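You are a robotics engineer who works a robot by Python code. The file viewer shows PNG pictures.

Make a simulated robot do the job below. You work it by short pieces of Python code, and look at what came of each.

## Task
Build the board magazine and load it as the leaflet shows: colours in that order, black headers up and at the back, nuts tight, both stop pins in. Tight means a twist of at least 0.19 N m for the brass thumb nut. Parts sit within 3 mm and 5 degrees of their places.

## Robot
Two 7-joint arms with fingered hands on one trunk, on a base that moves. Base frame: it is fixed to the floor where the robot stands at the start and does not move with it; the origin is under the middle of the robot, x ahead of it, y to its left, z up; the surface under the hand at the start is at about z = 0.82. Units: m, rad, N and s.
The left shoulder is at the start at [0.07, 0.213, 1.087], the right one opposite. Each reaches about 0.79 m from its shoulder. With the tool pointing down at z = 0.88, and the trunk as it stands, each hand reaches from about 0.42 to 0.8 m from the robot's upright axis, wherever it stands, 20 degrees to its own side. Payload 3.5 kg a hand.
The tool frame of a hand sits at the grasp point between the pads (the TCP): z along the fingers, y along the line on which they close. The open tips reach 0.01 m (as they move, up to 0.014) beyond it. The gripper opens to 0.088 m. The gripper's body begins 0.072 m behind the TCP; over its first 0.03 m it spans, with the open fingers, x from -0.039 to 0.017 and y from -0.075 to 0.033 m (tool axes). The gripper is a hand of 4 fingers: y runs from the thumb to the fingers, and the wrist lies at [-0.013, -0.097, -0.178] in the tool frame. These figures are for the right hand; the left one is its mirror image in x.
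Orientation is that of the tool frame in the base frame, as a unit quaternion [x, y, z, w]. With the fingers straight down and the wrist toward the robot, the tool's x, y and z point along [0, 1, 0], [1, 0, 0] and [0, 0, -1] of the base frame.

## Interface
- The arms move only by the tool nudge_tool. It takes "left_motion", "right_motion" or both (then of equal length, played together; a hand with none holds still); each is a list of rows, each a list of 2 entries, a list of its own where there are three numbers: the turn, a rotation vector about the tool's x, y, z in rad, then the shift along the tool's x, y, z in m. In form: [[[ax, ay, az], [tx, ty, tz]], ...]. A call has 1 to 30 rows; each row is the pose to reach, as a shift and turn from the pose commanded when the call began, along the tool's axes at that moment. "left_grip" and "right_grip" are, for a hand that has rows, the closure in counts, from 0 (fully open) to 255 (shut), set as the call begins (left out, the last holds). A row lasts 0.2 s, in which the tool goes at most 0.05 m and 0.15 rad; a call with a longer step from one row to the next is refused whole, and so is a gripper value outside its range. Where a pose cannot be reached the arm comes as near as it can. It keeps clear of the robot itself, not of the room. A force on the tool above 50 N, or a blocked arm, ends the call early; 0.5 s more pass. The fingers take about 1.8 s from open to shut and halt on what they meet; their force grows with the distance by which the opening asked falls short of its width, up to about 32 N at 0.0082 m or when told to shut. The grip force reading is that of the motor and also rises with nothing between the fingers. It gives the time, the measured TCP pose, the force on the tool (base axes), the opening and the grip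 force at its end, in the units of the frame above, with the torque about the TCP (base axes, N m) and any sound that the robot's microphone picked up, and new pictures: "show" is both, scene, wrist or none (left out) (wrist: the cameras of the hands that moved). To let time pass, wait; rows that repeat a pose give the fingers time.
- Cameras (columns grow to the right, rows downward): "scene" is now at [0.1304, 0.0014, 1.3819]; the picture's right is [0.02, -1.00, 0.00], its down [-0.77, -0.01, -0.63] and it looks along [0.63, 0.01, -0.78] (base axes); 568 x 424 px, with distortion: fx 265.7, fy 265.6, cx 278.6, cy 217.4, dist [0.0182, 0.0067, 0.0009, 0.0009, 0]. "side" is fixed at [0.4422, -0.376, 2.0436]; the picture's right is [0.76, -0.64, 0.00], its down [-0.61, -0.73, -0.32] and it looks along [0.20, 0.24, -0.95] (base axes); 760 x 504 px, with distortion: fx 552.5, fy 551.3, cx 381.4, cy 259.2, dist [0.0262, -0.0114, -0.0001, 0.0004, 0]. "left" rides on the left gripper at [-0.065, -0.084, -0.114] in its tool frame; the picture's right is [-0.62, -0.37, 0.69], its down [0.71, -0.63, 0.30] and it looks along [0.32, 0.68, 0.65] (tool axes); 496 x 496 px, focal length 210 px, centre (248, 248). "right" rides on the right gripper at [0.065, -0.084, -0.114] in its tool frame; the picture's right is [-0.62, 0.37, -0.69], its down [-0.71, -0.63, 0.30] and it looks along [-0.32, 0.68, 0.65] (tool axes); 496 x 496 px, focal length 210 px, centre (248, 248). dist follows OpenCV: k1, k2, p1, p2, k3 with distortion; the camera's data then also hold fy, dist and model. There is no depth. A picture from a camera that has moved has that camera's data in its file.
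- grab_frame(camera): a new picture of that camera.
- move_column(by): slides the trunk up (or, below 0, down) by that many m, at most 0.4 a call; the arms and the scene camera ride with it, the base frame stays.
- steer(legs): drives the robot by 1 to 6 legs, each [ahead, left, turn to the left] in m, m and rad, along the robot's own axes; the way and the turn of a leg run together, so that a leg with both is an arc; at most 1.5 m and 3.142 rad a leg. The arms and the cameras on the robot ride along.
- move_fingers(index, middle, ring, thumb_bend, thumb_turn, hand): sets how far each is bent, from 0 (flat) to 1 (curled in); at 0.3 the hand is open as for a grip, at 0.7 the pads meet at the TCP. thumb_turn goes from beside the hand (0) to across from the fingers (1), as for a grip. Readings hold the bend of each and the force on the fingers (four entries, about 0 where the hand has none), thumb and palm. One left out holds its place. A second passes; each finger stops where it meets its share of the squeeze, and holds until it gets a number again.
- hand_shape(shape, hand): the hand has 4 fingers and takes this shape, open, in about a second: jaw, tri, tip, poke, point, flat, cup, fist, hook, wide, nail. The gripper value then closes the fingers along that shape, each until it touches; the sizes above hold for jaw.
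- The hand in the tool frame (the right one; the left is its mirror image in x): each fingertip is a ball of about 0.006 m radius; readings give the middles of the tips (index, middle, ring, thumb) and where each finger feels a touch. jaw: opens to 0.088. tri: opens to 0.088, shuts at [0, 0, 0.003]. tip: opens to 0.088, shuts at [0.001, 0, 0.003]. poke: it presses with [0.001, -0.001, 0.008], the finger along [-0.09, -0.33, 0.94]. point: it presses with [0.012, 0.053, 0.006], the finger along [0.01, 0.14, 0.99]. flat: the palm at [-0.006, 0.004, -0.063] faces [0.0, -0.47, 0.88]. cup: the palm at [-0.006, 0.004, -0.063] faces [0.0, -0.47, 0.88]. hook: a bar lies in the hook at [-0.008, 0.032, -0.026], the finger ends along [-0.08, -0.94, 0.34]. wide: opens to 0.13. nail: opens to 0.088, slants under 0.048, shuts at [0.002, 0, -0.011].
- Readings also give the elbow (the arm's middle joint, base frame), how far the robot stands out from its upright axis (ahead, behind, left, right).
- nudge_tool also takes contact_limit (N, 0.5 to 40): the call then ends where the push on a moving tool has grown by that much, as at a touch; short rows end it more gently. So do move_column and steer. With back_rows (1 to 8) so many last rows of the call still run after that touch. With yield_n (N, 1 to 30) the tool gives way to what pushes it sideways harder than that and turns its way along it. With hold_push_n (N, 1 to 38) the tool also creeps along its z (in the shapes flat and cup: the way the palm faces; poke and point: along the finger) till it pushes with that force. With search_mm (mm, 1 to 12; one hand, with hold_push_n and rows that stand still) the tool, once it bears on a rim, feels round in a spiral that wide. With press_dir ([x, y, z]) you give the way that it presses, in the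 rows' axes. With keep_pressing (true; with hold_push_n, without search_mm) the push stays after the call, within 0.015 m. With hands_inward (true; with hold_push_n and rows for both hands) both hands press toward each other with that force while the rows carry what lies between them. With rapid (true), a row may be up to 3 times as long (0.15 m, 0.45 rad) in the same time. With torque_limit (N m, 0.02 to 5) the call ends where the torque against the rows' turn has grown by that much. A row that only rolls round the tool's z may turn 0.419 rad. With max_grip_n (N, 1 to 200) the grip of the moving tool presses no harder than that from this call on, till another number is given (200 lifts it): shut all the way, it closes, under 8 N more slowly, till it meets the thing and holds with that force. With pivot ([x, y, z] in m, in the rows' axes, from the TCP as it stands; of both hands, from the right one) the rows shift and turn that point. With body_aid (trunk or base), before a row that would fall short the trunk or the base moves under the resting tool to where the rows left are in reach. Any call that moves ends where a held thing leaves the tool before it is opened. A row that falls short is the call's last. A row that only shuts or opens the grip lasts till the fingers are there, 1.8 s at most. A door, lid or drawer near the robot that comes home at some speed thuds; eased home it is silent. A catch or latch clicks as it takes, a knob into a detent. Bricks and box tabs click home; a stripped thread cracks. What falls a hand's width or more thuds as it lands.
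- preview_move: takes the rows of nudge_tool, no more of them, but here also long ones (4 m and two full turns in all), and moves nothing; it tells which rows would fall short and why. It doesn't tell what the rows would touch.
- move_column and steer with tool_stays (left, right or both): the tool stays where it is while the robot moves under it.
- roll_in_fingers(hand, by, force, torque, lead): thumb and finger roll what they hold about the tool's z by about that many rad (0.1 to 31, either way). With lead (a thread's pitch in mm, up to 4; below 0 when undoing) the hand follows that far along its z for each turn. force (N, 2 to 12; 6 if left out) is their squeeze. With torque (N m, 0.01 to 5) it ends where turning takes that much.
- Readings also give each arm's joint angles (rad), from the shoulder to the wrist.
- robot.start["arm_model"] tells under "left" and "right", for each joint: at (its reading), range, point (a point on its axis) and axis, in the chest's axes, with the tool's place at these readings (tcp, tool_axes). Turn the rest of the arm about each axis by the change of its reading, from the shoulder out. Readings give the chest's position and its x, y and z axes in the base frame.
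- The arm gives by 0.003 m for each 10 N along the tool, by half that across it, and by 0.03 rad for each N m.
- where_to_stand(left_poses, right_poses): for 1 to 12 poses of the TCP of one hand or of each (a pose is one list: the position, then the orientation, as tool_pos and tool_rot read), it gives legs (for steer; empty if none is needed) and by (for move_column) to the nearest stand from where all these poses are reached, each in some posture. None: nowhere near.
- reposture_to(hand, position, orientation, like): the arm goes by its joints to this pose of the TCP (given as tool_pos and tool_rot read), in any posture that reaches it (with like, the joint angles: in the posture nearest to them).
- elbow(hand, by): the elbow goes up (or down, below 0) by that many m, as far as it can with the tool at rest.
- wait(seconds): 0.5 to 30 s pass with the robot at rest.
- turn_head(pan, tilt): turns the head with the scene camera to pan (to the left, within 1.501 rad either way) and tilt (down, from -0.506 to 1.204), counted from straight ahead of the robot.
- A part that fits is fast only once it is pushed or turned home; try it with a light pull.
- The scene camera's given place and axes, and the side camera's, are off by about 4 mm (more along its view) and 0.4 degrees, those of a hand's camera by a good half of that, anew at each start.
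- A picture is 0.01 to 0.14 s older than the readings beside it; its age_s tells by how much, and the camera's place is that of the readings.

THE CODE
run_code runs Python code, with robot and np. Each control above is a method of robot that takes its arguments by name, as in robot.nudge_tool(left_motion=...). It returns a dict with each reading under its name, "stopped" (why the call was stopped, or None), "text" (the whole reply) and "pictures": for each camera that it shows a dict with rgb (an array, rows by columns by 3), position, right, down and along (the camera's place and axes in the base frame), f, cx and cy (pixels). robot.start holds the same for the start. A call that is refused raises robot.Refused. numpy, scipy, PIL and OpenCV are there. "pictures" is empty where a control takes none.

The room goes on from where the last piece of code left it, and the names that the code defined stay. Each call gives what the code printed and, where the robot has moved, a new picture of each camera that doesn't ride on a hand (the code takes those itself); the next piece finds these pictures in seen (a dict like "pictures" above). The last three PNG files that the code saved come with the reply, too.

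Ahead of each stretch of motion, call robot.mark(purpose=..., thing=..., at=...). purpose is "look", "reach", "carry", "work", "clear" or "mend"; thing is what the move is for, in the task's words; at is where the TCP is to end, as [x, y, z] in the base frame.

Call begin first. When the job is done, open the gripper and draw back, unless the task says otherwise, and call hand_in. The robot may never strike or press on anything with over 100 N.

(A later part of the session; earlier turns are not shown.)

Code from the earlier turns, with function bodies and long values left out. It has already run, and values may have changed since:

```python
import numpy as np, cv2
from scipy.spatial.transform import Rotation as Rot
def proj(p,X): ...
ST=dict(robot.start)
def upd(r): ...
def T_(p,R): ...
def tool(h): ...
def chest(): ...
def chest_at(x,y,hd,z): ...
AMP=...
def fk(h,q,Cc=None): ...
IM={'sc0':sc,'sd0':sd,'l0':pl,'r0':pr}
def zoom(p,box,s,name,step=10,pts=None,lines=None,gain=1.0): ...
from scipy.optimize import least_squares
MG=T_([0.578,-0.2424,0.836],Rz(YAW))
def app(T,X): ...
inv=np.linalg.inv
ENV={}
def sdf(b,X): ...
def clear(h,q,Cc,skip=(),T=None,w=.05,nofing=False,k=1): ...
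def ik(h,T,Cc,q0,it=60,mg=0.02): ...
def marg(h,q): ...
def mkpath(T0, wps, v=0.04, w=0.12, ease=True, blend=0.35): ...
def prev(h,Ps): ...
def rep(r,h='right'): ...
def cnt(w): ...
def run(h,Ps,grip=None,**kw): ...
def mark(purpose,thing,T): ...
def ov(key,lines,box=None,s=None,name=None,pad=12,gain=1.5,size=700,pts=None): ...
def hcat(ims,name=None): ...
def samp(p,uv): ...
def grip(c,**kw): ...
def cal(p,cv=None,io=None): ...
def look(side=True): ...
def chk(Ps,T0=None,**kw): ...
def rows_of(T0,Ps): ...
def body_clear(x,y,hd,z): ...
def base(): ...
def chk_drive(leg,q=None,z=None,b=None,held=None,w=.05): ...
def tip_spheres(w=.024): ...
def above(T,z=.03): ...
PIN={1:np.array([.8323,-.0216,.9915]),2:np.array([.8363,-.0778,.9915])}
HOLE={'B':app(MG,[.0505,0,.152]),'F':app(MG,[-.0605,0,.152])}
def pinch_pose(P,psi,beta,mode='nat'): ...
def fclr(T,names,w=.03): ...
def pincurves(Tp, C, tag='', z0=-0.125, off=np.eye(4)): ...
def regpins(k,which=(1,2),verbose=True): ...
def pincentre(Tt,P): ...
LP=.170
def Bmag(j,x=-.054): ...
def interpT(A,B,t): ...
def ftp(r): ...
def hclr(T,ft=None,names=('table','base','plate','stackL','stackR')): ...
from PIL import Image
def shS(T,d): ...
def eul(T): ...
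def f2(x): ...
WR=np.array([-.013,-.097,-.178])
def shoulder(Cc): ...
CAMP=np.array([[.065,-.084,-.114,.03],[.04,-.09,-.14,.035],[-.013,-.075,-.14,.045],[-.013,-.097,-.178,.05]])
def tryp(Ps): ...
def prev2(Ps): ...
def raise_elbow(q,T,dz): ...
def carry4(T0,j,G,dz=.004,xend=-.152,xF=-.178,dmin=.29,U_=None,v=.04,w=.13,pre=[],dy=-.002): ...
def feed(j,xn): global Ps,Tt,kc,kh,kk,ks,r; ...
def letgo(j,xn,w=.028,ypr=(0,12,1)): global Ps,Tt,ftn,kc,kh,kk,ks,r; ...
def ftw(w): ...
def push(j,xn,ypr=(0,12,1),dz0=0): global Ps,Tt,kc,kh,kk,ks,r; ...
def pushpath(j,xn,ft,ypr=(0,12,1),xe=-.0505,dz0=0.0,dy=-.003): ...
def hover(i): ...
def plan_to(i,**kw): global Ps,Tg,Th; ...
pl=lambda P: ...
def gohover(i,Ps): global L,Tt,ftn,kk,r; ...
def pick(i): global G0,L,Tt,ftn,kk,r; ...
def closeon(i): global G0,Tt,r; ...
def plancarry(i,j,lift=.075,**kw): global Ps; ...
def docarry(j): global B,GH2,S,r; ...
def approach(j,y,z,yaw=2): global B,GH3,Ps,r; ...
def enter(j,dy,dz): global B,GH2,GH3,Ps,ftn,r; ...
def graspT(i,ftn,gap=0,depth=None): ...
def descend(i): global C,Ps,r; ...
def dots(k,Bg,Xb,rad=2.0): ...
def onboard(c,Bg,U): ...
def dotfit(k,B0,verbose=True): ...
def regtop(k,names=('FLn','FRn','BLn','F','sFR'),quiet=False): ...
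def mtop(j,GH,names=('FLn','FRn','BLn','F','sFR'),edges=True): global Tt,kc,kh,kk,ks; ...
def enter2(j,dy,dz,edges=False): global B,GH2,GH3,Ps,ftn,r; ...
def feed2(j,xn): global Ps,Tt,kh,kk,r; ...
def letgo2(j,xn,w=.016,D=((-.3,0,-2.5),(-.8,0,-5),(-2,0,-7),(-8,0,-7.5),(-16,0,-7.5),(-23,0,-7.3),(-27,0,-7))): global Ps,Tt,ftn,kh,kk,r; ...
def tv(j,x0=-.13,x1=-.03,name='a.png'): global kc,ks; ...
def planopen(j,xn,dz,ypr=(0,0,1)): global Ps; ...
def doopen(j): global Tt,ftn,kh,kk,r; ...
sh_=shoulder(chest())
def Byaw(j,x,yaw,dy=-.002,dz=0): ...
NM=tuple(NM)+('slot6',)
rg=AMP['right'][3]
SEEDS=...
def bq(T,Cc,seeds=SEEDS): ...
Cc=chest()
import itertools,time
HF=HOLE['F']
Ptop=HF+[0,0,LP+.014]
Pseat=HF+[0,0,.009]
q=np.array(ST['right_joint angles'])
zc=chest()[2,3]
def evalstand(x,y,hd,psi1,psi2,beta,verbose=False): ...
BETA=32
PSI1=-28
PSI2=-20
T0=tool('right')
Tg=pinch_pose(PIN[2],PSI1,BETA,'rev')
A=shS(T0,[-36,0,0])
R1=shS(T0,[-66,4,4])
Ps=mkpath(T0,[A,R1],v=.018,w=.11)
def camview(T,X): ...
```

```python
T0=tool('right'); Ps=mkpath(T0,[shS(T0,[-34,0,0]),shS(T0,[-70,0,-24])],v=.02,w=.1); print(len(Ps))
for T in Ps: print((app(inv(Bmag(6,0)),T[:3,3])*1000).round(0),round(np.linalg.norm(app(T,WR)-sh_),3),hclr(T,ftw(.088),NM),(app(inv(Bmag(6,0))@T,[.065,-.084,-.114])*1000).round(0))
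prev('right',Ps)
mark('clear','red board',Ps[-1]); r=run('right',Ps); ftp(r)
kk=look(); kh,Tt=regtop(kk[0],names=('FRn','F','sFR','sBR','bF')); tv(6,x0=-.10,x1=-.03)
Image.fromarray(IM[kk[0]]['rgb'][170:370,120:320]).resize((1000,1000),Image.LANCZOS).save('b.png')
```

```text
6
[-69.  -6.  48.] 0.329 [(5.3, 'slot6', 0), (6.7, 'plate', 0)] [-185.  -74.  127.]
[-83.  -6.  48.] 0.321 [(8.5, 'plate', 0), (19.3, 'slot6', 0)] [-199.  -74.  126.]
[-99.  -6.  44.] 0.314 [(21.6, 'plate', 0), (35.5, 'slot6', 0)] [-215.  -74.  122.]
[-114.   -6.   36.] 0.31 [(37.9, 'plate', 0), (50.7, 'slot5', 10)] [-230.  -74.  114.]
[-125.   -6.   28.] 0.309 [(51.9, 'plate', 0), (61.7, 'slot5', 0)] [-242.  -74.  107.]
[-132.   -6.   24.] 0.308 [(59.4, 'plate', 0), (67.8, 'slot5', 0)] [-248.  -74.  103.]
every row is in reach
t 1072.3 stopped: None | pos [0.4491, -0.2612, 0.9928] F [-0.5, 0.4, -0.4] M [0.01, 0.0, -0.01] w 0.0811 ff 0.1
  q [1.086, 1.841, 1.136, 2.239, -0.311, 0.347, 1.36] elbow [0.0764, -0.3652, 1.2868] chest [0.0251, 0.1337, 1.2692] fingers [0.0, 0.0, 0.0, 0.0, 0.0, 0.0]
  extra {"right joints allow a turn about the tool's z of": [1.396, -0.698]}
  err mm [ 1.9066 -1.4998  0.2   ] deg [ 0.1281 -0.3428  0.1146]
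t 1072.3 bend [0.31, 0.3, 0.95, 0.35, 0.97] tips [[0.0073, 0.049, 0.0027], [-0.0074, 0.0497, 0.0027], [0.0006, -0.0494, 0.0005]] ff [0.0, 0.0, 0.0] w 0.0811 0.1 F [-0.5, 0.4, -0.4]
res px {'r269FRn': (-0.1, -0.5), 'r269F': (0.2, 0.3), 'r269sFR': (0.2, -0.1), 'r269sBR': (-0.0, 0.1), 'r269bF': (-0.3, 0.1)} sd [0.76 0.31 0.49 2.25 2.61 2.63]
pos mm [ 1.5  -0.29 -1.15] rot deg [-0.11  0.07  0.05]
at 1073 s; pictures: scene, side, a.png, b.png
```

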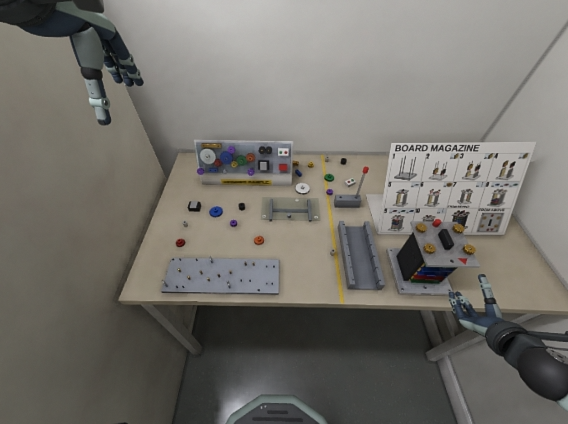

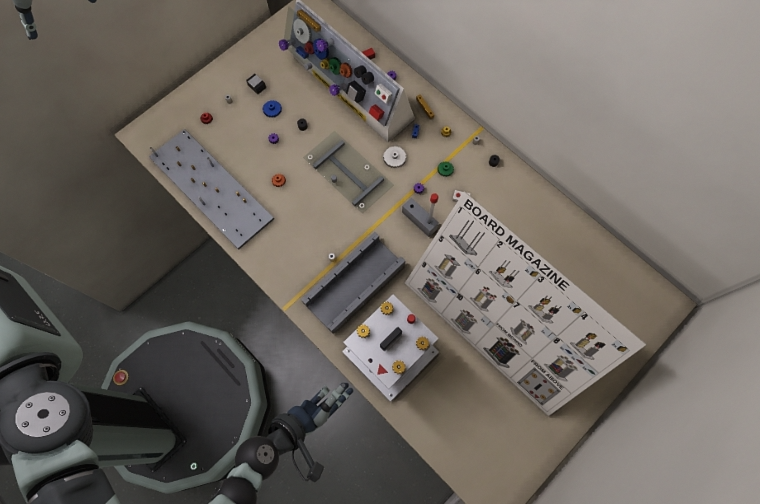

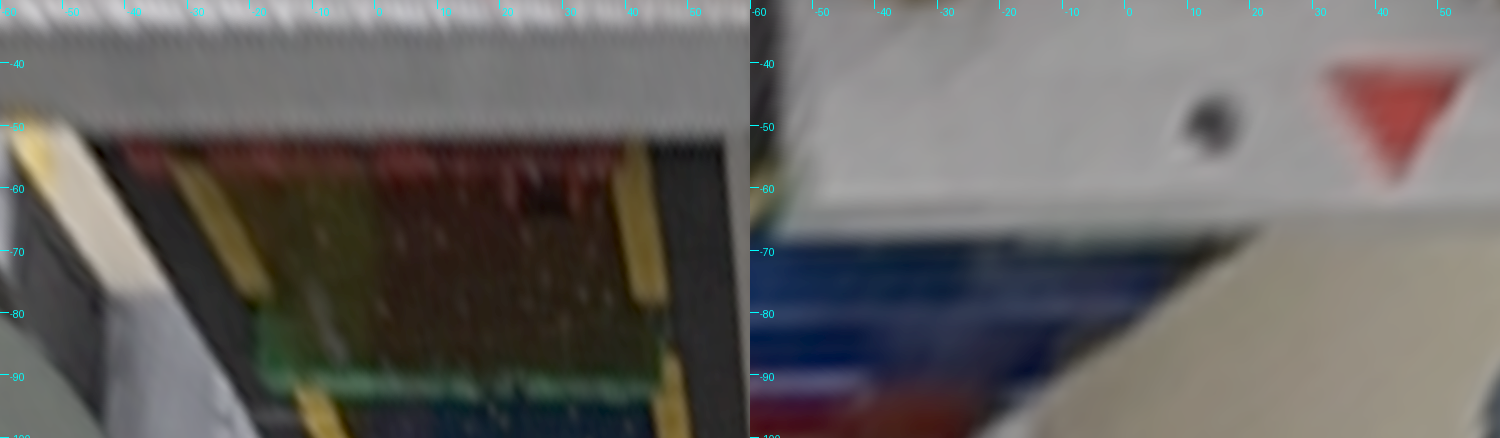

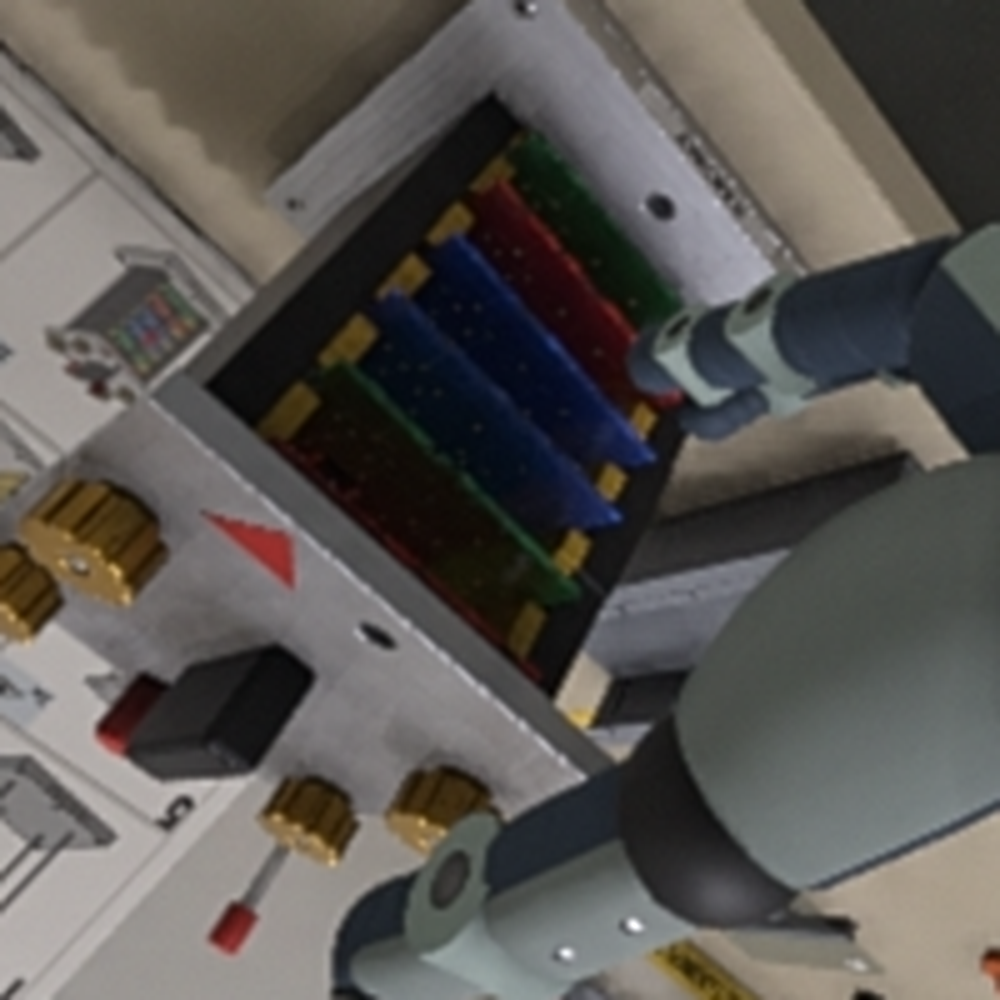

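```python
c=cal(IM[kh]); rows_=[]
for j in range(1,7):
    xs=np.arange(-.066,-.042,.0001); ys=np.arange(.045,-.045,-.0001)
    X=np.array([[x,y,-.0013] for x in xs[::-1] for y in ys]); u=proj(c,app(Bmag(j,0),X))
    im=np.clip(samp(IM[kh],u).reshape(len(xs),len(ys),3)*2.2,0,255).astype(np.uint8).copy()
    for xv,col in((-.053,(255,255,0)),(-.0567,(0,255,255))):
        i=int(round((xs[-1]-xv)/.0001)); im[i,::6]=col
    rows_.append(im); rows_.append(np.zeros((4,len(ys),3),np.uint8))
Image.fromarray(np.vstack(rows_[::-1])).save('a.png')
```

```text
at 1073 s; pictures: a.png
```

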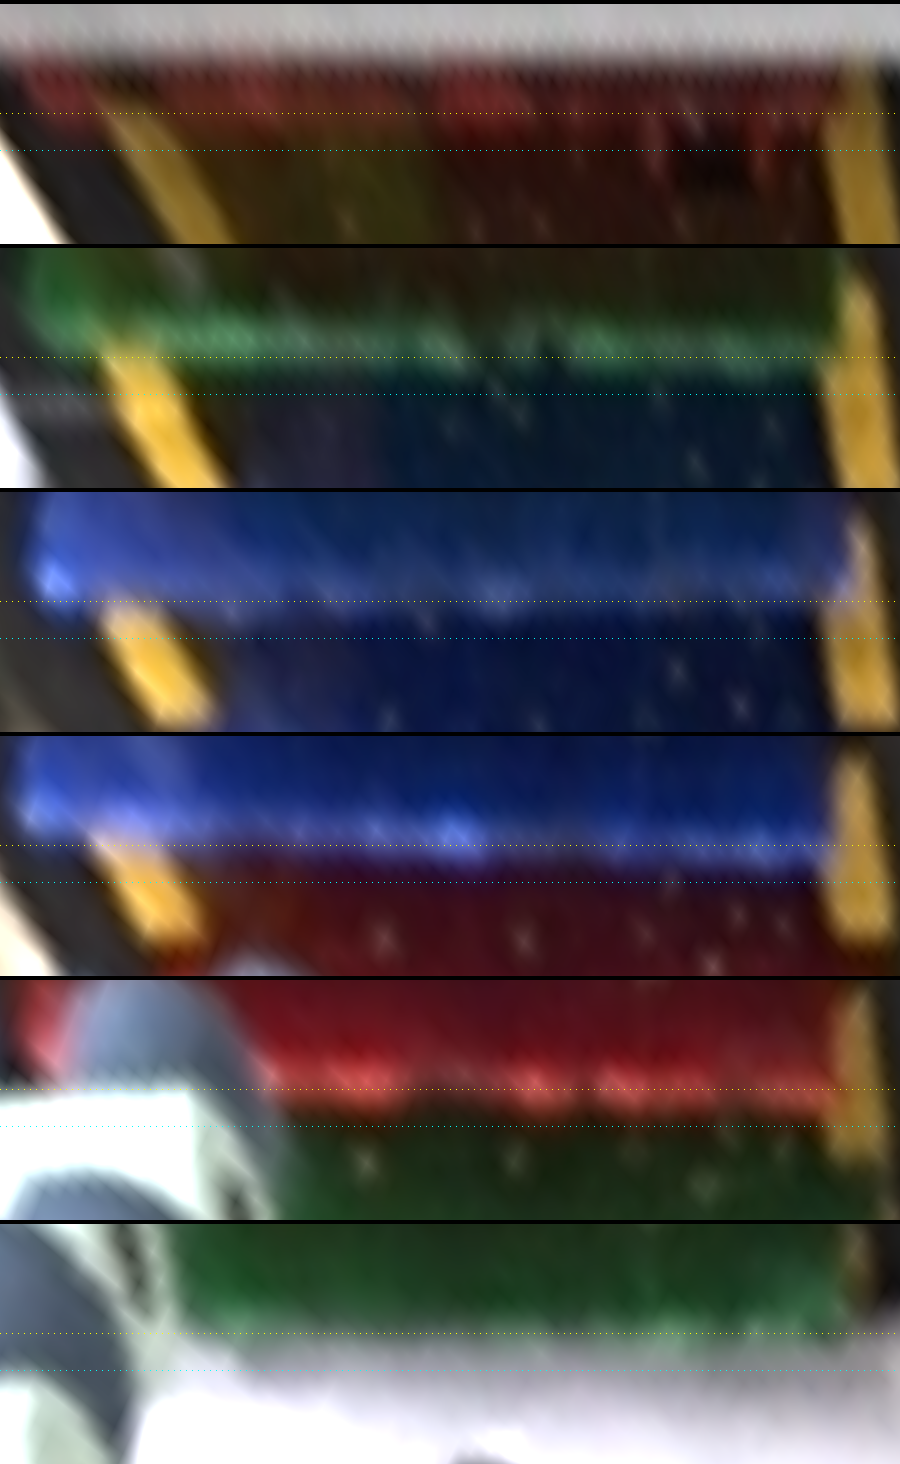

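```python
b0=base(); DR=.07; hv=np.array([np.cos(b0[2]),np.sin(b0[2]),0])
Tg=pinch_pose(PIN[2],PSI1,BETA,'rev'); Hh=Tg@T_([0,0,-.048],np.eye(3)); Pre=Hh.copy(); Pre[:3,3]-=DR*hv
Cc=chest(); q0=np.array(ST['right_joint angles']); m,q1=bq(Pre,Cc,[np.array([1.54,.56,1.22,.85,.43,-.2,-2.26])]); print(m,q1.round(2))
sh_=shoulder(Cc); T0=tool('right')
Sp=np.vstack([tip_spheres(.06),tip_spheres(.03),CAMP]); NB=[n for n in ENV if n[:3] in('nut','pla','sta','rod','han','slo','bas','tab','pin','lea')]
ss=np.linspace(0,1,21)[1:-1]
def qpath(x,s): return q0+(q1-q0)*s+x[:7]*4*s*(1-s)+x[7:]*4*s*(1-s)*(2*s-1)
def res(x):
    Q=np.array([qpath(x,s) for s in ss]); Ts=[fk('right',q,Cc)[0] for q in Q]
    X=np.vstack([app(T,Sp[:,:3]) for T in Ts]); rr=np.tile(Sp[:,3],len(Ts)); d=np.min([sdf(ENV[n],X)-rr for n in NB],0).reshape(len(Ts),-1).min(1)
    mg=np.minimum(Q-rg[:,0],rg[:,1]-Q); P=np.array([T0[:3,3]]+[T[:3,3] for T in Ts]+[Pre[:3,3]])
    RR=Rot.from_matrix([T0[:3,:3]]+[T[:3,:3] for T in Ts]+[Pre[:3,:3]]); an=(RR[:-1].inv()*RR[1:]).magnitude()
    return np.concatenate([np.maximum(.035-d,0)*30,np.maximum(.24-mg,0).ravel()*3,np.diff(P,axis=0).ravel()*3,np.diff(P,2,axis=0).ravel()*6,an*.4,x*.05])
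s=least_squares(res,np.zeros(14),max_nfev=25); print(s.cost,s.x.round(2))
Wd=[fk('right',qpath(s.x,t),Cc)[0] for t in np.linspace(0,1,41)]
D0=T0[:3,3]-Wd[0][:3,3]; print(D0)
Wd=[T_(T[:3,3]+D0*(1-t),T[:3,:3]) for T,t in zip(Wd,np.linspace(0,1,41))][1:-1]+[Pre]
Ps=mkpath(T0,Wd,v=.04,w=.142,blend=0); print(len(Ps),max(Rot.from_matrix(a[:3,:3].T@b[:3,:3]).magnitude() for a,b in zip([T0]+Ps[:-1],Ps)))
for T in Ps: print((app(inv(MG),T[:3,3])*1000).round(0),T[:3,2].round(2),T[:3,1].round(2),round(np.linalg.norm(app(T,WR)-sh_),3),fclr(T,NB,.06))
chk(Ps,nofing=True)
```

```text
0.8002318716051633 [ 1.65  0.67  1.25  1.12  0.53 -0.07 -2.2 ]
0.10888421627459428 [ 0.01  0.38  0.11  0.35 -0.11  0.03 -0.1   0.09 -0.13  0.04 -0.07  0.08 -0.07  0.15]
[ 0.0021 -0.0015 -0.0023]
32 0.13752231723313743
[-129.   -7.  162.] [0.99 0.11 0.05] [ 0.05 -0.01 -1.  ] 0.309 (0.049, 'plate')
[-127.   -5.  172.] [0.98 0.18 0.06] [ 0.08 -0.1  -0.99] 0.306 (0.045, 'plate')
[-125.   -2.  182.] [0.97 0.25 0.06] [ 0.12 -0.21 -0.97] 0.303 (0.041, 'plate')
[-121.    2.  191.] [0.94 0.33 0.06] [ 0.16 -0.31 -0.94] 0.302 (0.036, 'plate')
[-117.    7.  199.] [0.91 0.4  0.04] [ 0.22 -0.4  -0.89] 0.302 (0.033, 'plate')
[-112.   12.  205.] [0.88 0.47 0.02] [ 0.27 -0.47 -0.84] 0.302 (0.032, 'plate')
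[-107.   18.  210.] [ 0.84  0.54 -0.01] [ 0.33 -0.54 -0.77] 0.304 (0.032, 'plate')
[-101.   23.  214.] [ 0.8   0.6  -0.05] [ 0.4 -0.6 -0.7] 0.306 (0.034, 'plate')
[-94.  29. 217.] [ 0.75  0.65 -0.1 ] [ 0.46 -0.63 -0.62] 0.31 (0.037, 'plate')
[-86.  35. 220.] [ 0.71  0.69 -0.15] [ 0.53 -0.66 -0.53] 0.315 (0.041, 'nutFL')
[-78.  41. 221.] [ 0.66  0.72 -0.21] [ 0.6  -0.67 -0.44] 0.32 (0.038, 'nutFL')
[-69.  47. 221.] [ 0.61  0.75 -0.27] [ 0.66 -0.66 -0.35] 0.327 (0.037, 'nutFL')
[-59.  53. 221.] [ 0.56  0.76 -0.33] [ 0.72 -0.64 -0.26] 0.334 (0.038, 'handle')
[-49.  59. 221.] [ 0.51  0.76 -0.4 ] [ 0.78 -0.61 -0.16] 0.342 (0.041, 'nutFL')
[-38.  65. 220.] [ 0.47  0.75 -0.46] [ 0.83 -0.56 -0.07] 0.351 (0.04, 'handle')
[-26.  71. 219.] [ 0.42  0.73 -0.53] [ 0.87 -0.49  0.01] 0.36 (0.039, 'handle')
[-13.  76. 217.] [ 0.39  0.7  -0.59] [ 0.9  -0.42  0.09] 0.37 (0.044, 'handle')
[  0.  82. 216.] [ 0.36  0.67 -0.66] [ 0.93 -0.33  0.16] 0.381 (0.046, 'nutFL')
[ 14.  88. 214.] [ 0.33  0.62 -0.71] [ 0.94 -0.24  0.23] 0.392 (0.047, 'nutFL')
[ 28.  94. 213.] [ 0.31  0.56 -0.77] [ 0.95 -0.14  0.28] 0.403 (0.047, 'nutFL')
[ 43.  99. 212.] [ 0.29  0.5  -0.81] [ 0.95 -0.03  0.32] 0.415 (0.047, 'nutBL')
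[ 57. 105. 210.] [ 0.29  0.43 -0.85] [0.93 0.08 0.35] 0.427 (0.046, 'nutBL')
[ 72. 112. 209.] [ 0.28  0.36 -0.89] [0.91 0.19 0.37] 0.438 (0.047, 'nutBL')
[ 86. 118. 208.] [ 0.29  0.29 -0.91] [0.88 0.3  0.37] 0.45 (0.048, 'nutBL')
[101. 124. 207.] [ 0.3   0.21 -0.93] [0.84 0.41 0.36] 0.461 (0.053, 'nutBL')
[114. 130. 205.] [ 0.31  0.13 -0.94] [0.79 0.51 0.33] 0.472 (0.061, 'nutBL')
[128. 137. 204.] [ 0.33  0.05 -0.94] [0.74 0.6  0.29] 0.483 (0.069, 'plate')
[140. 143. 203.] [ 0.36 -0.03 -0.93] [0.68 0.69 0.24] 0.493 (0.078, 'plate')
[152. 148. 201.] [ 0.39 -0.1  -0.92] [0.62 0.76 0.18] 0.503 (0.089, 'plate')
[163. 154. 200.] [ 0.42 -0.17 -0.89] [0.56 0.82 0.11] 0.512 (0.083, 'pin2')
[172. 158. 199.] [ 0.45 -0.22 -0.86] [0.5  0.87 0.04] 0.519 (0.077, 'pin2')
[176. 161. 198.] [ 0.47 -0.25 -0.85] [ 0.47  0.88 -0.  ] 0.523 (0.075, 'pin2')
96 rows; ik err 0.0002; margin 0.25; q [ 1.63  0.67  1.31  1.11  0.56 -0.06 -2.24] elbow [ 0.367 -0.217  1.276] 
   [(0.052, 'handle', 'hand', 48), (0.059, 'plate', 'hand', 38), (0.061, 'nutFL', 'hand', 46), (0.062, 'nutFR', 'hand', 42), (0.066, 'rodFL', 'hand', 48), (0.07, 'rodFR', 'hand', 43)]
at 1073 s; pictures: none, as the robot has not moved
```

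```python
Ps=mkpath(T0,Wd,v=.04,w=.1492,blend=0); print(len(Ps),max(Rot.from_matrix(a[:3,:3].T@b[:3,:3]).magnitude() for a,b in zip([T0]+Ps[:-1],Ps)))
print(min(fclr(T,NB,.088) for T in Ps[:10]))
pv=robot.preview_move(right_motion=rows_of(T0,Ps[-30:]))['text'].split('\nright fingertips')[0]; print(pv)
if pv.startswith('every'):
    mark('reach','front stop pin',Ps[-1])
    r=upd(robot.hand_shape(shape='tip',hand='right')); ftp(r)
    r=run('right',Ps,grip=cnt(.03)); ftp(r)
    kk=look(); print(chk_drive([DR,0,0],w=.03)[:3,3],Hh[:3,3])
    Image.fromarray(IM[kk[0]]['rgb']).resize((992,992),Image.LANCZOS).save('b.png')
```

```text
30 0.14713925906064304
(0.022, 'plate')
every row is in reach
t 1075.5 bend [0.31, 0.9, 0.95, 0.35, 0.98] tips [[0.001, 0.0495, 0.0019], [-0.0075, -0.0032, -0.036], [0.0006, -0.0494, 0.0005]] ff [0.0, 0.0, 0.0] w 0.0812 0.1 F [0.3, 0.9, 0.5]
t 1082.7 stopped: None | pos [0.7423, -0.0695, 1.0334] F [-0.5, -0.4, 0.9] M [0.05, 0.01, -0.04] w 0.0292 ff 0.1
  q [1.613, 0.696, 1.36, 1.15, 0.586, -0.021, -2.251] elbow [0.3658, -0.2211, 1.2713] chest [0.0268, 0.1354, 1.2687] fingers [0.0, 0.0, 0.0, 0.1, 0.0, 0.0]
  extra {"right joints allow a turn about the tool's z of": [2.793, -0.873]}
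  err mm [ 0.3133  1.3233 -1.0123] deg [ 0.2349 -0.1441 -0.2249]
t 1082.7 bend [0.56, 0.93, 0.95, 0.57, 1.0] tips [[0.0004, 0.021, 0.0031], [-0.0069, -0.0024, -0.039], [-0.0003, -0.0221, 0.003]] ff [0.0, 0.0, 0.0] w 0.0292 0.1 F [-0.5, -0.4, 0.9]
drive [0.07 0.   0.  ] [(0.039, 'pin2', 'finger'), (0.076, 'wallL', 'upper', 'L'), (0.39, 'column')] end tcp [ 0.8073 -0.0598  1.0384]
[ 0.8073 -0.0598  1.0384] [ 0.8118 -0.0655  1.0344]
at 1083 s; pictures: scene, side, b.png
```

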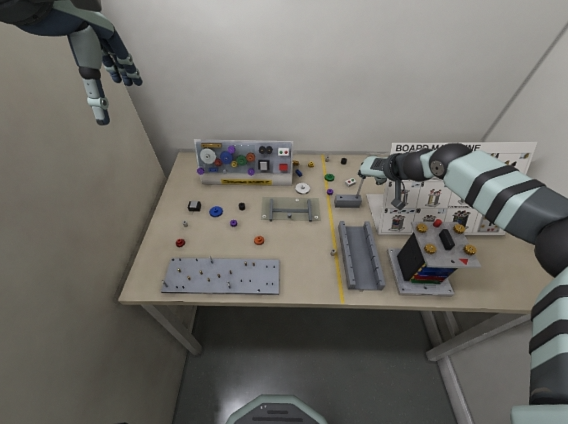

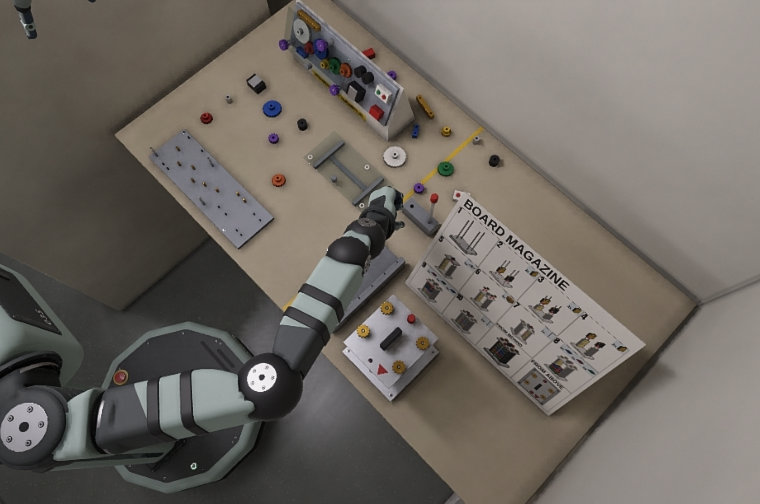

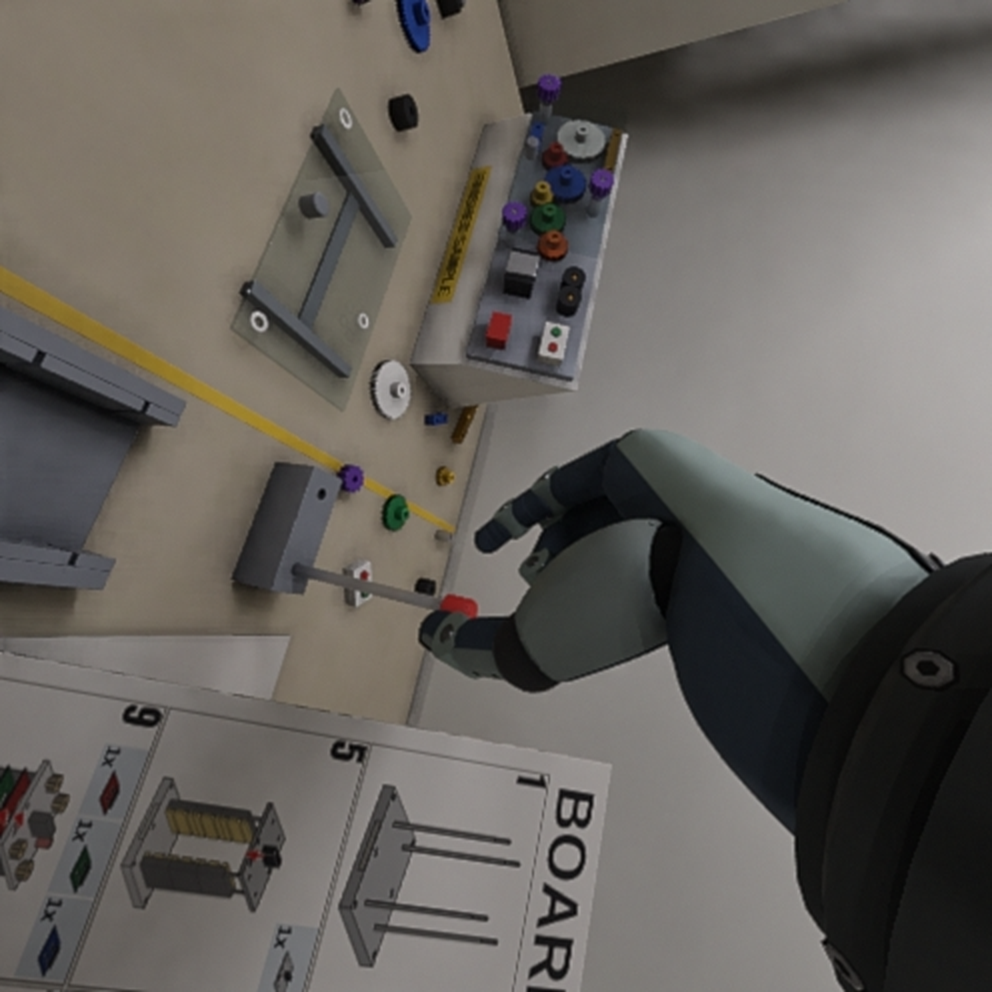

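```python
print([round(float((sdf(ENV['leaflet'],app(T,CAMP[:,:3]))-CAMP[:,3]).min()),3) for T in(Hh,Tg)],fclr(Tg,['leaflet'],.03),fclr(Hh,['leaflet','pin2'],.03))
mark('reach','front stop pin',Hh)
r=rep(robot.steer(legs=[[DR,0,0]])); print(base(),np.degrees(base()[2]))
kk=look(); Tt,L=regpins(kk[0],(2,)); pincentre(Tt,PIN[2]); print((Tt[:3,3]-tool('right')[:3,3])*1000); ov(kk[0],L,name='a.png',size=750)
```

```text
[0.109, 0.068] (0.027, 'leaflet') (0.032, 'pin2')
t 1084.4 stopped: None | pos [0.8142, -0.0629, 1.0335] F [-0.1, -0.1, 0.3] M [-0.02, -0.01, -0.04] w 0.0292 ff 0.3
  q [1.614, 0.7, 1.361, 1.155, 0.586, -0.019, -2.251] elbow [0.4352, -0.217, 1.2722] chest [0.1002, 0.1404, 1.2677] fingers [0.0, 0.0, 0.0, 0.0, 0.0, 0.1]
[0.0917 0.1395 0.078 ] 4.469070802020421
r271 {'2h+1': (6, 0.56, 0.56), '2h-1': (6, -0.27, 0.27), '2s+1': (16, 0.09, 0.18), '2s-1': (14, -0.04, 0.14), '2b': (6, 0.1, 0.1), '2t': (6, 0.24, 0.3)}
sd [1.3  0.1  0.87 1.57 5.98 6.  ]
pos mm [-1.19 -0.77 -0.37] rot deg [ 0.12  0.02 -0.  ]
tips: forward,left,up mm [-23.85   3.68  39.85]
[ 0.7499 -0.0682  0.0585]
r271 box (90, 261, 221, 323) s 5
at 1084 s; pictures: scene, side, a.png
```

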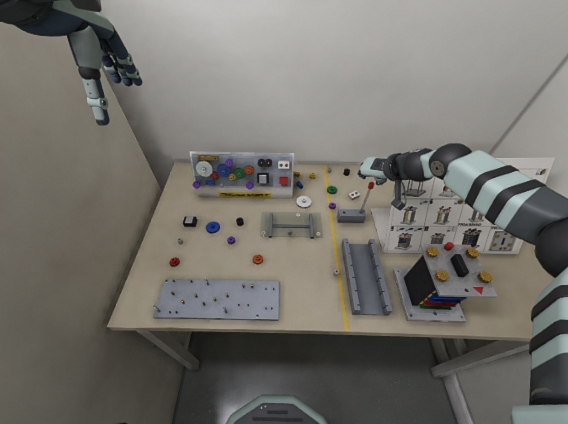

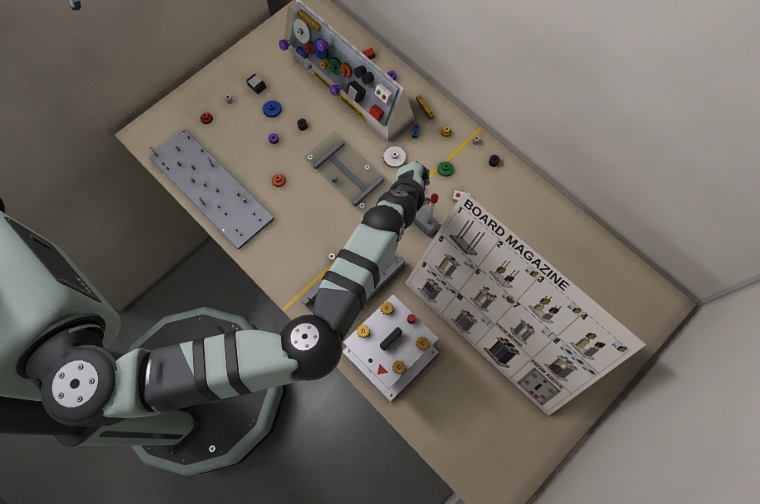

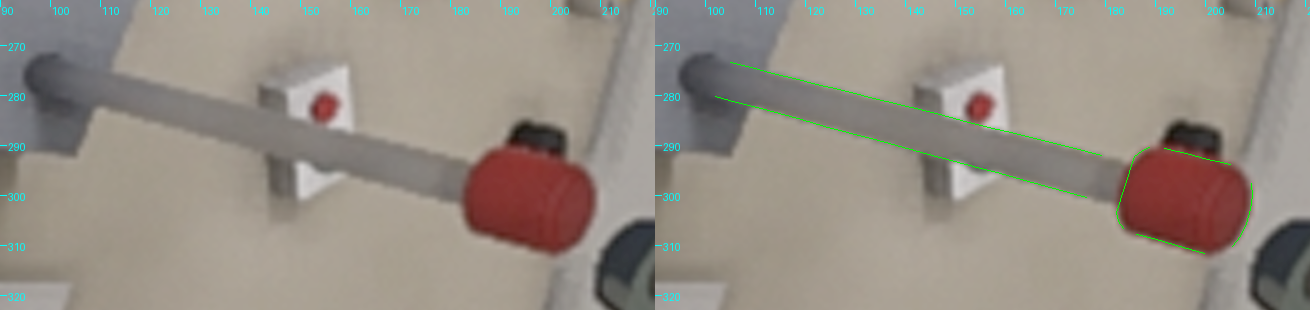

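```python
C=tool('right')@inv(Tt); W=mkpath(Tt,[Tg@T_([0,0,-.024],np.eye(3)),Tg],v=.012,w=.05); Ps=[C@T for T in W]
for T in W: pincentre(T,PIN[2])
prev('right',Ps)
mark('reach','front stop pin',Ps[-1]); r=run('right',Ps); ftp(r)
kk=look(); Tt,L=regpins(kk[0],(2,)); pincentre(Tt,PIN[2]); pincentre(tool('right'),PIN[2]); ov(kk[0],L,name='a.png',size=750,pad=30,pts=app(Tt,np.array(r['right_fingertips'])[[0,3]]))
```

```text
tips: forward,left,up mm [-21.61   2.95  35.94]
tips: forward,left,up mm [-17.37   1.64  28.54]
tips: forward,left,up mm [-12.26   0.5   19.85]
tips: forward,left,up mm [-6.98  0.06 11.2 ]
tips: forward,left,up mm [-2.42  0.    3.87]
tips: forward,left,up mm [0. 0. 0.]
every row is in reach
t 1086.5 stopped: None | pos [0.8313, -0.078, 0.9962] F [-0.5, 0.8, -0.6] M [-0.03, -0.01, -0.03] w 0.0292 ff 0.1
  q [1.534, 0.621, 1.316, 0.951, 0.487, -0.12, -2.3] elbow [0.4458, -0.2002, 1.2529] chest [0.0976, 0.1402, 1.2694] fingers [0.1, 0.1, 0.0, 0.1, 0.0, 0.0]
  extra {"right joints allow a turn about the tool's z of": [2.443, -0.524]}
  err mm [-2.2626 -0.6162  2.5181] deg [ 0.2403 -0.0463 -0.2292]
t 1086.5 bend [0.56, 0.93, 0.95, 0.57, 1.0] tips [[0.0004, 0.021, 0.0031], [-0.0069, -0.0024, -0.039], [-0.0003, -0.0221, 0.003]] ff [0.1, 0.1, 0.0] w 0.0292 0.1 F [-0.5, 0.8, -0.6]
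r272 {'2s+1': (16, 0.08, 0.19), '2s-1': (15, -0.04, 0.14), '2b': (3, -0.01, 0.09)}
sd [2.23 0.32 1.29 2.37 5.93 6.  ]
pos mm [-1.35 -0.96  1.83] rot deg [-0.03  0.01 -0.  ]
tips: forward,left,up mm [-0.75 -0.28  1.34]
tips: forward,left,up mm [-2.35 -1.85  2.5 ]
r272 box (87, 230, 277, 331) s 3
at 1087 s; pictures: scene, side, a.png
```

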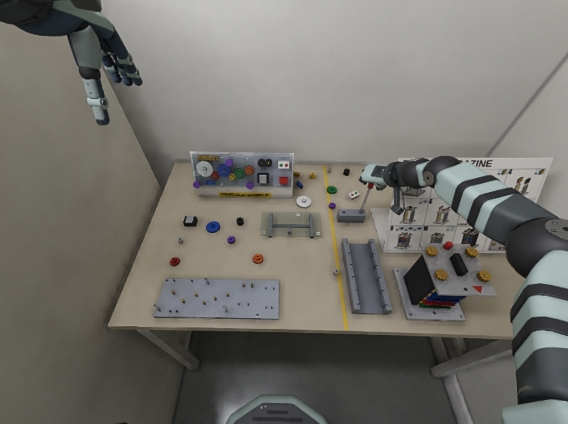

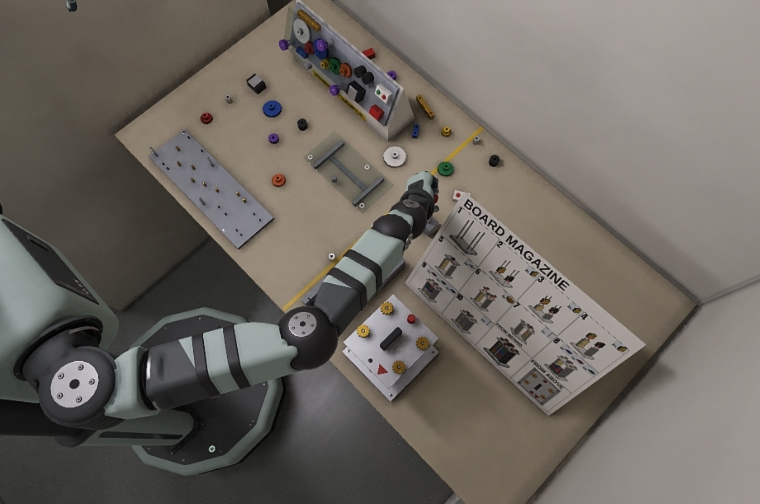

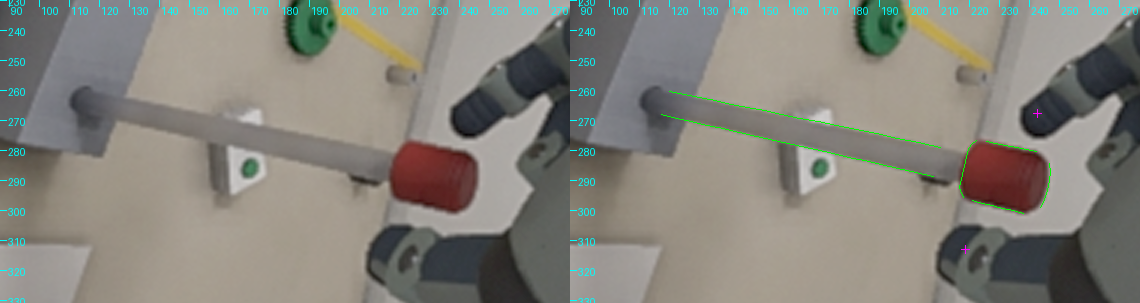

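```python
ft=app(Tt,np.array(r['right_fingertips'])[[0,3]]); o=[]
for k in(kk[1],kk[2]):
    c=cal(IM[k]); u=proj(c,PIN[2])[0]; bx=(int(u[0])-22,int(u[1])-22,int(u[0])+22,int(u[1])+22)
    o.append(zoom(IM[k],bx,16,None,pts=proj(c,np.vstack([ft,PIN[2],PIN[2]+[0,0,.009]])),gain=1.4))
hcat(o,'a.png')
F0=T_(PIN[2],np.eye(3)); cv=pincurves(F0,cal(IM[kk[0]])['position'],'2',off=F0); print({n:len(v[0]) for n,v in cv.items()})
zoom(IM[kk[0]],(200,250,270,330),12,'b.png',lines=[proj(cal(IM[kk[0]]),l) for l in L])
```

```text
{'2h+1': 6, '2h-1': 6, '2s+1': 16, '2s-1': 16, '2b': 6, '2t': 6}
at 1087 s; pictures: a.png, b.png
```

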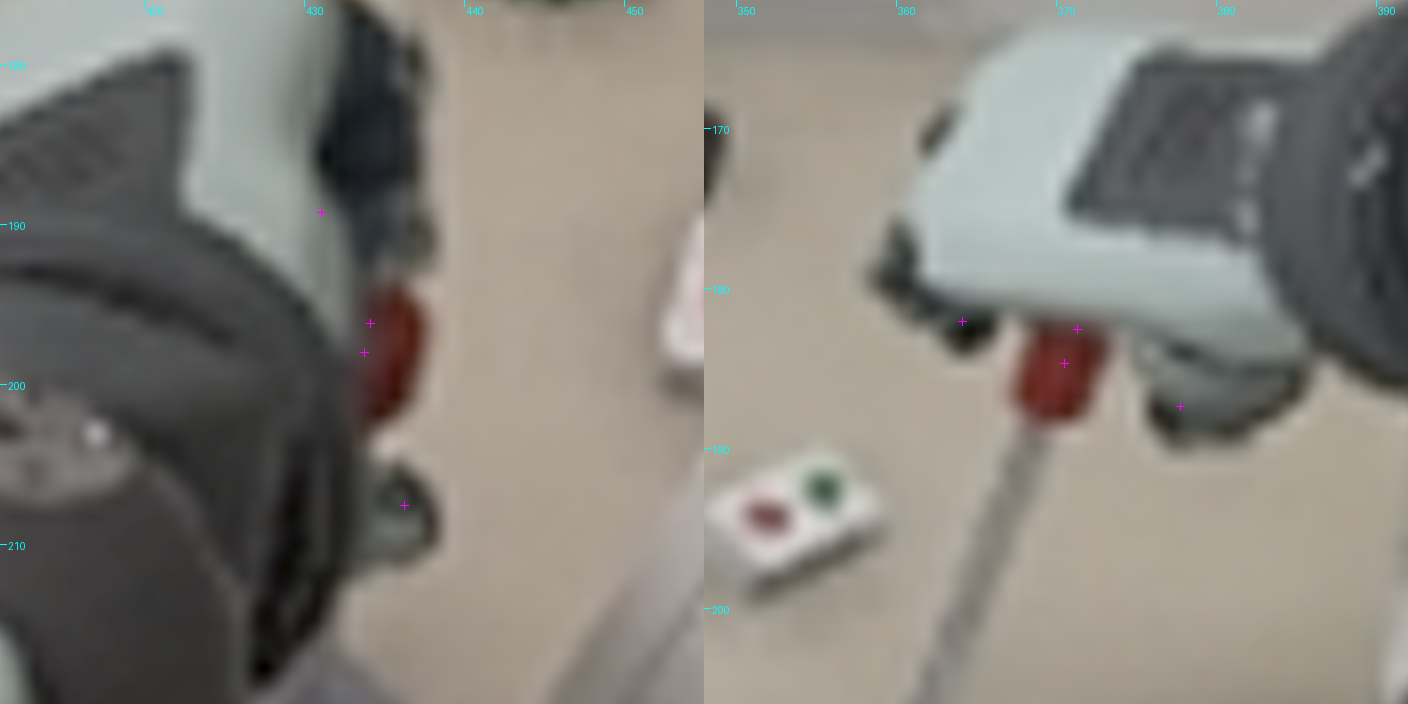

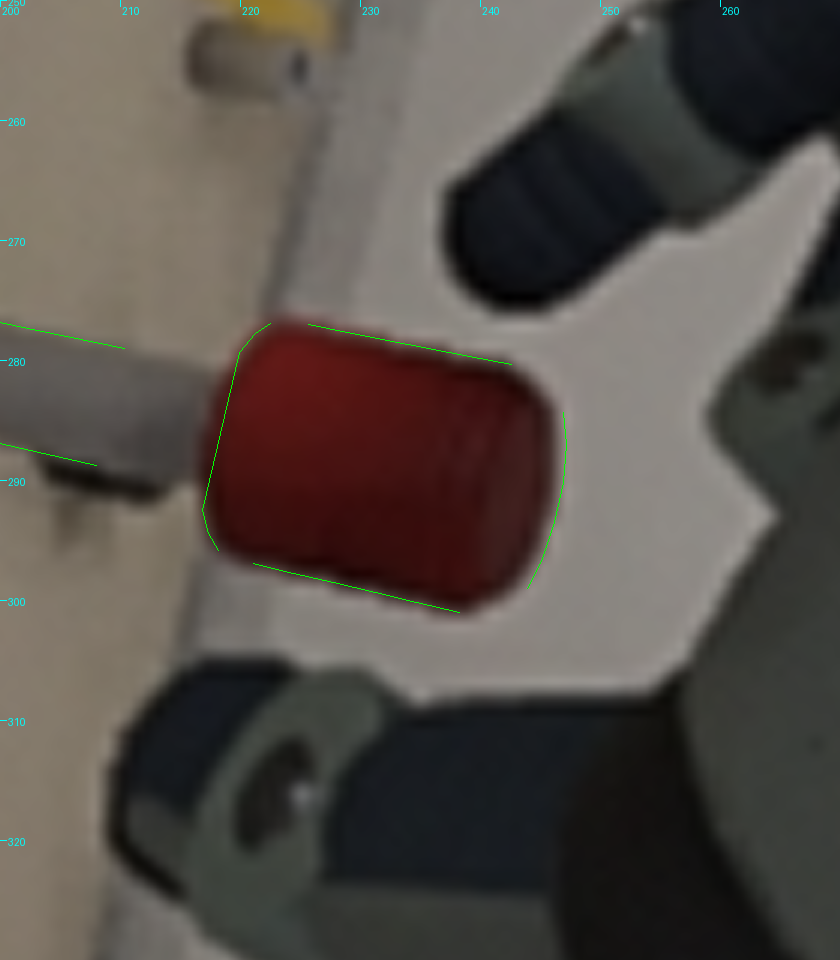

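```python
r=grip(255,max_grip_n=10); ftp(r); print(r.get('right_touch'))
kk=look(); Tt,L=regpins(kk[0],(2,)); pincentre(Tt,PIN[2]); ov(kk[0],L,name='a.png',size=750,pad=30)
# carry plan
ENV.pop('pin2',None)
T0=tool('right'); C=T0@inv(Tt); GP=inv(Tt)@T_(PIN[2],np.eye(3))   # pin frame in the tool
def pinT(P,dpsi): return T_(P,Rot.from_euler('Z',dpsi,degrees=True).as_matrix())@inv(GP)
Wl=[above(Tt,l/1000) for l in(4,12,24,39)]
W=Wl+mkpath(Wl[-1],[above(Tt,.075),pinT([.75,-.085,1.155],2),pinT([.60,-.17,1.20],5),pinT(HF+[-.002,.006,LP+.034],8),pinT(HF+[0,0,LP+.016],8)],v=.036,w=.1)
Ps=[C@T if i<4 else T for i,T in enumerate(W)]; Ps=[interpT(C@T,T,min(1,max(0,(i-4)/8))) for i,T in enumerate(W)]
held=app(GP,[[0,0,-z] for z in np.linspace(0,LP,12)]); print(len(Ps))
for T in Ps:
    X=app(T,held); print((app(inv(MG),X[-1])*1000).round(0),sorted([(round(float(sdf(b,X).min())*1000),n) for n,b in ENV.items()])[:2],round(np.linalg.norm(app(T,WR)-shoulder(chest())),3))
chk(Ps,w=.015); prev('right',Ps+[pinT(Pseat,8)])
```

```text
t 1087.8 stopped: None | pos [0.8312, -0.0775, 0.9958] F [0.2, 1.9, 0.4] M [0.02, 0.0, -0.02] w 0.0104 ff 8.9
  q [1.534, 0.621, 1.316, 0.953, 0.487, -0.12, -2.3] elbow [0.4454, -0.1962, 1.2515] chest [0.0977, 0.1404, 1.2694] fingers [5.3, 0.0, 0.0, 0.0, 4.6, 0.1]
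  extra {'left_mean force': [-0.03, -0.04, -0.1], 'right_mean force': [-0.13, 0.1, 0.03], 'right_touch': [[0.0001, 0.0049, 0.0045], None, None, [-0.0013, -0.0077, 0.0032]], "right joints allow a turn about the tool's z of": [2.443, -0.524]}
t 1087.8 bend [0.67, 0.94, 0.96, 0.64, 1.0] tips [[0.0011, 0.0086, 0.0033], [-0.0081, -0.0023, -0.0411], [-0.0002, -0.0127, 0.0018]] ff [5.3, 0.0, 4.6] w 0.0104 8.9 F [0.2, 1.9, 0.4]
[[0.0001, 0.0049, 0.0045], None, None, [-0.0013, -0.0077, 0.0032]]
r273 {'2h-1': (1, 1.13, 1.13), '2s+1': (16, 0.1, 0.2), '2s-1': (16, -0.03, 0.17), '2b': (1, 0.01, 0.01)}
sd [2.59 0.33 1.5  2.69 6.03 6.  ]
pos mm [-3.16 -4.74  0.51] rot deg [ 1.4   0.03 -0.  ]
tips: forward,left,up mm [-1.45  4.26  2.16]
r273 box (84, 231, 273, 336) s 3
18
[265. 147. -11.] [(-10, 'pinblk'), (5, 'table')] 0.546
[265. 147.  -3.] [(-10, 'pinblk'), (13, 'table')] 0.544
[265. 146.   9.] [(-10, 'pinblk'), (25, 'table')] 0.542
[265. 146.  24.] [(-2, 'pinblk'), (40, 'table')] 0.54
[264. 146.  40.] [(14, 'pinblk'), (47, 'leaflet')] 0.536
[253. 145.  68.] [(43, 'pinblk'), (48, 'leaflet')] 0.524
[231. 145.  96.] [(50, 'leaflet'), (74, 'pinblk')] 0.501
[207. 144. 122.] [(51, 'leaflet'), (108, 'pinblk')] 0.478
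[180. 140. 144.] [(59, 'leaflet'), (126, 'rack')] 0.455
[149. 129. 157.] [(78, 'leaflet'), (110, 'plate')] 0.43
[118. 115. 167.] [(78, 'plate'), (92, 'nutBL')] 0.407
[ 88. 100. 176.] [(52, 'plate'), (60, 'nutBL')] 0.386
[ 57.  86. 185.] [(34, 'nutBL'), (41, 'plate')] 0.367
[ 26.  69. 191.] [(25, 'nutBL'), (30, 'rodBL')] 0.351
[ -4.  49. 191.] [(29, 'nutFL'), (33, 'nutBL')] 0.34
[-32.  28. 188.] [(22, 'nutFL'), (26, 'handle')] 0.333
[-54.   9. 179.] [(27, 'plate'), (28, 'handle')] 0.331
[-60.   0. 168.] [(16, 'plate'), (33, 'handle')] 0.332
54 rows; ik err 0.0002; margin 0.09; q [ 2.23  1.77  1.56  2.07  1.37 -0.32 -2.45] elbow [ 0.179 -0.363  1.251] 
   [(0.033, 'leaflet', 'finger', 12), (0.101, 'plate', 'cam', 0), (0.102, 'nutBL', 'cam', 0), (0.113, 'rodBL', 'cam', 0), (0.121, 'stackL', 'cam', 0), (0.16, 'handle', 'finger', 53)]
every row is in reach
at 1088 s; pictures: scene, side, a.png
```

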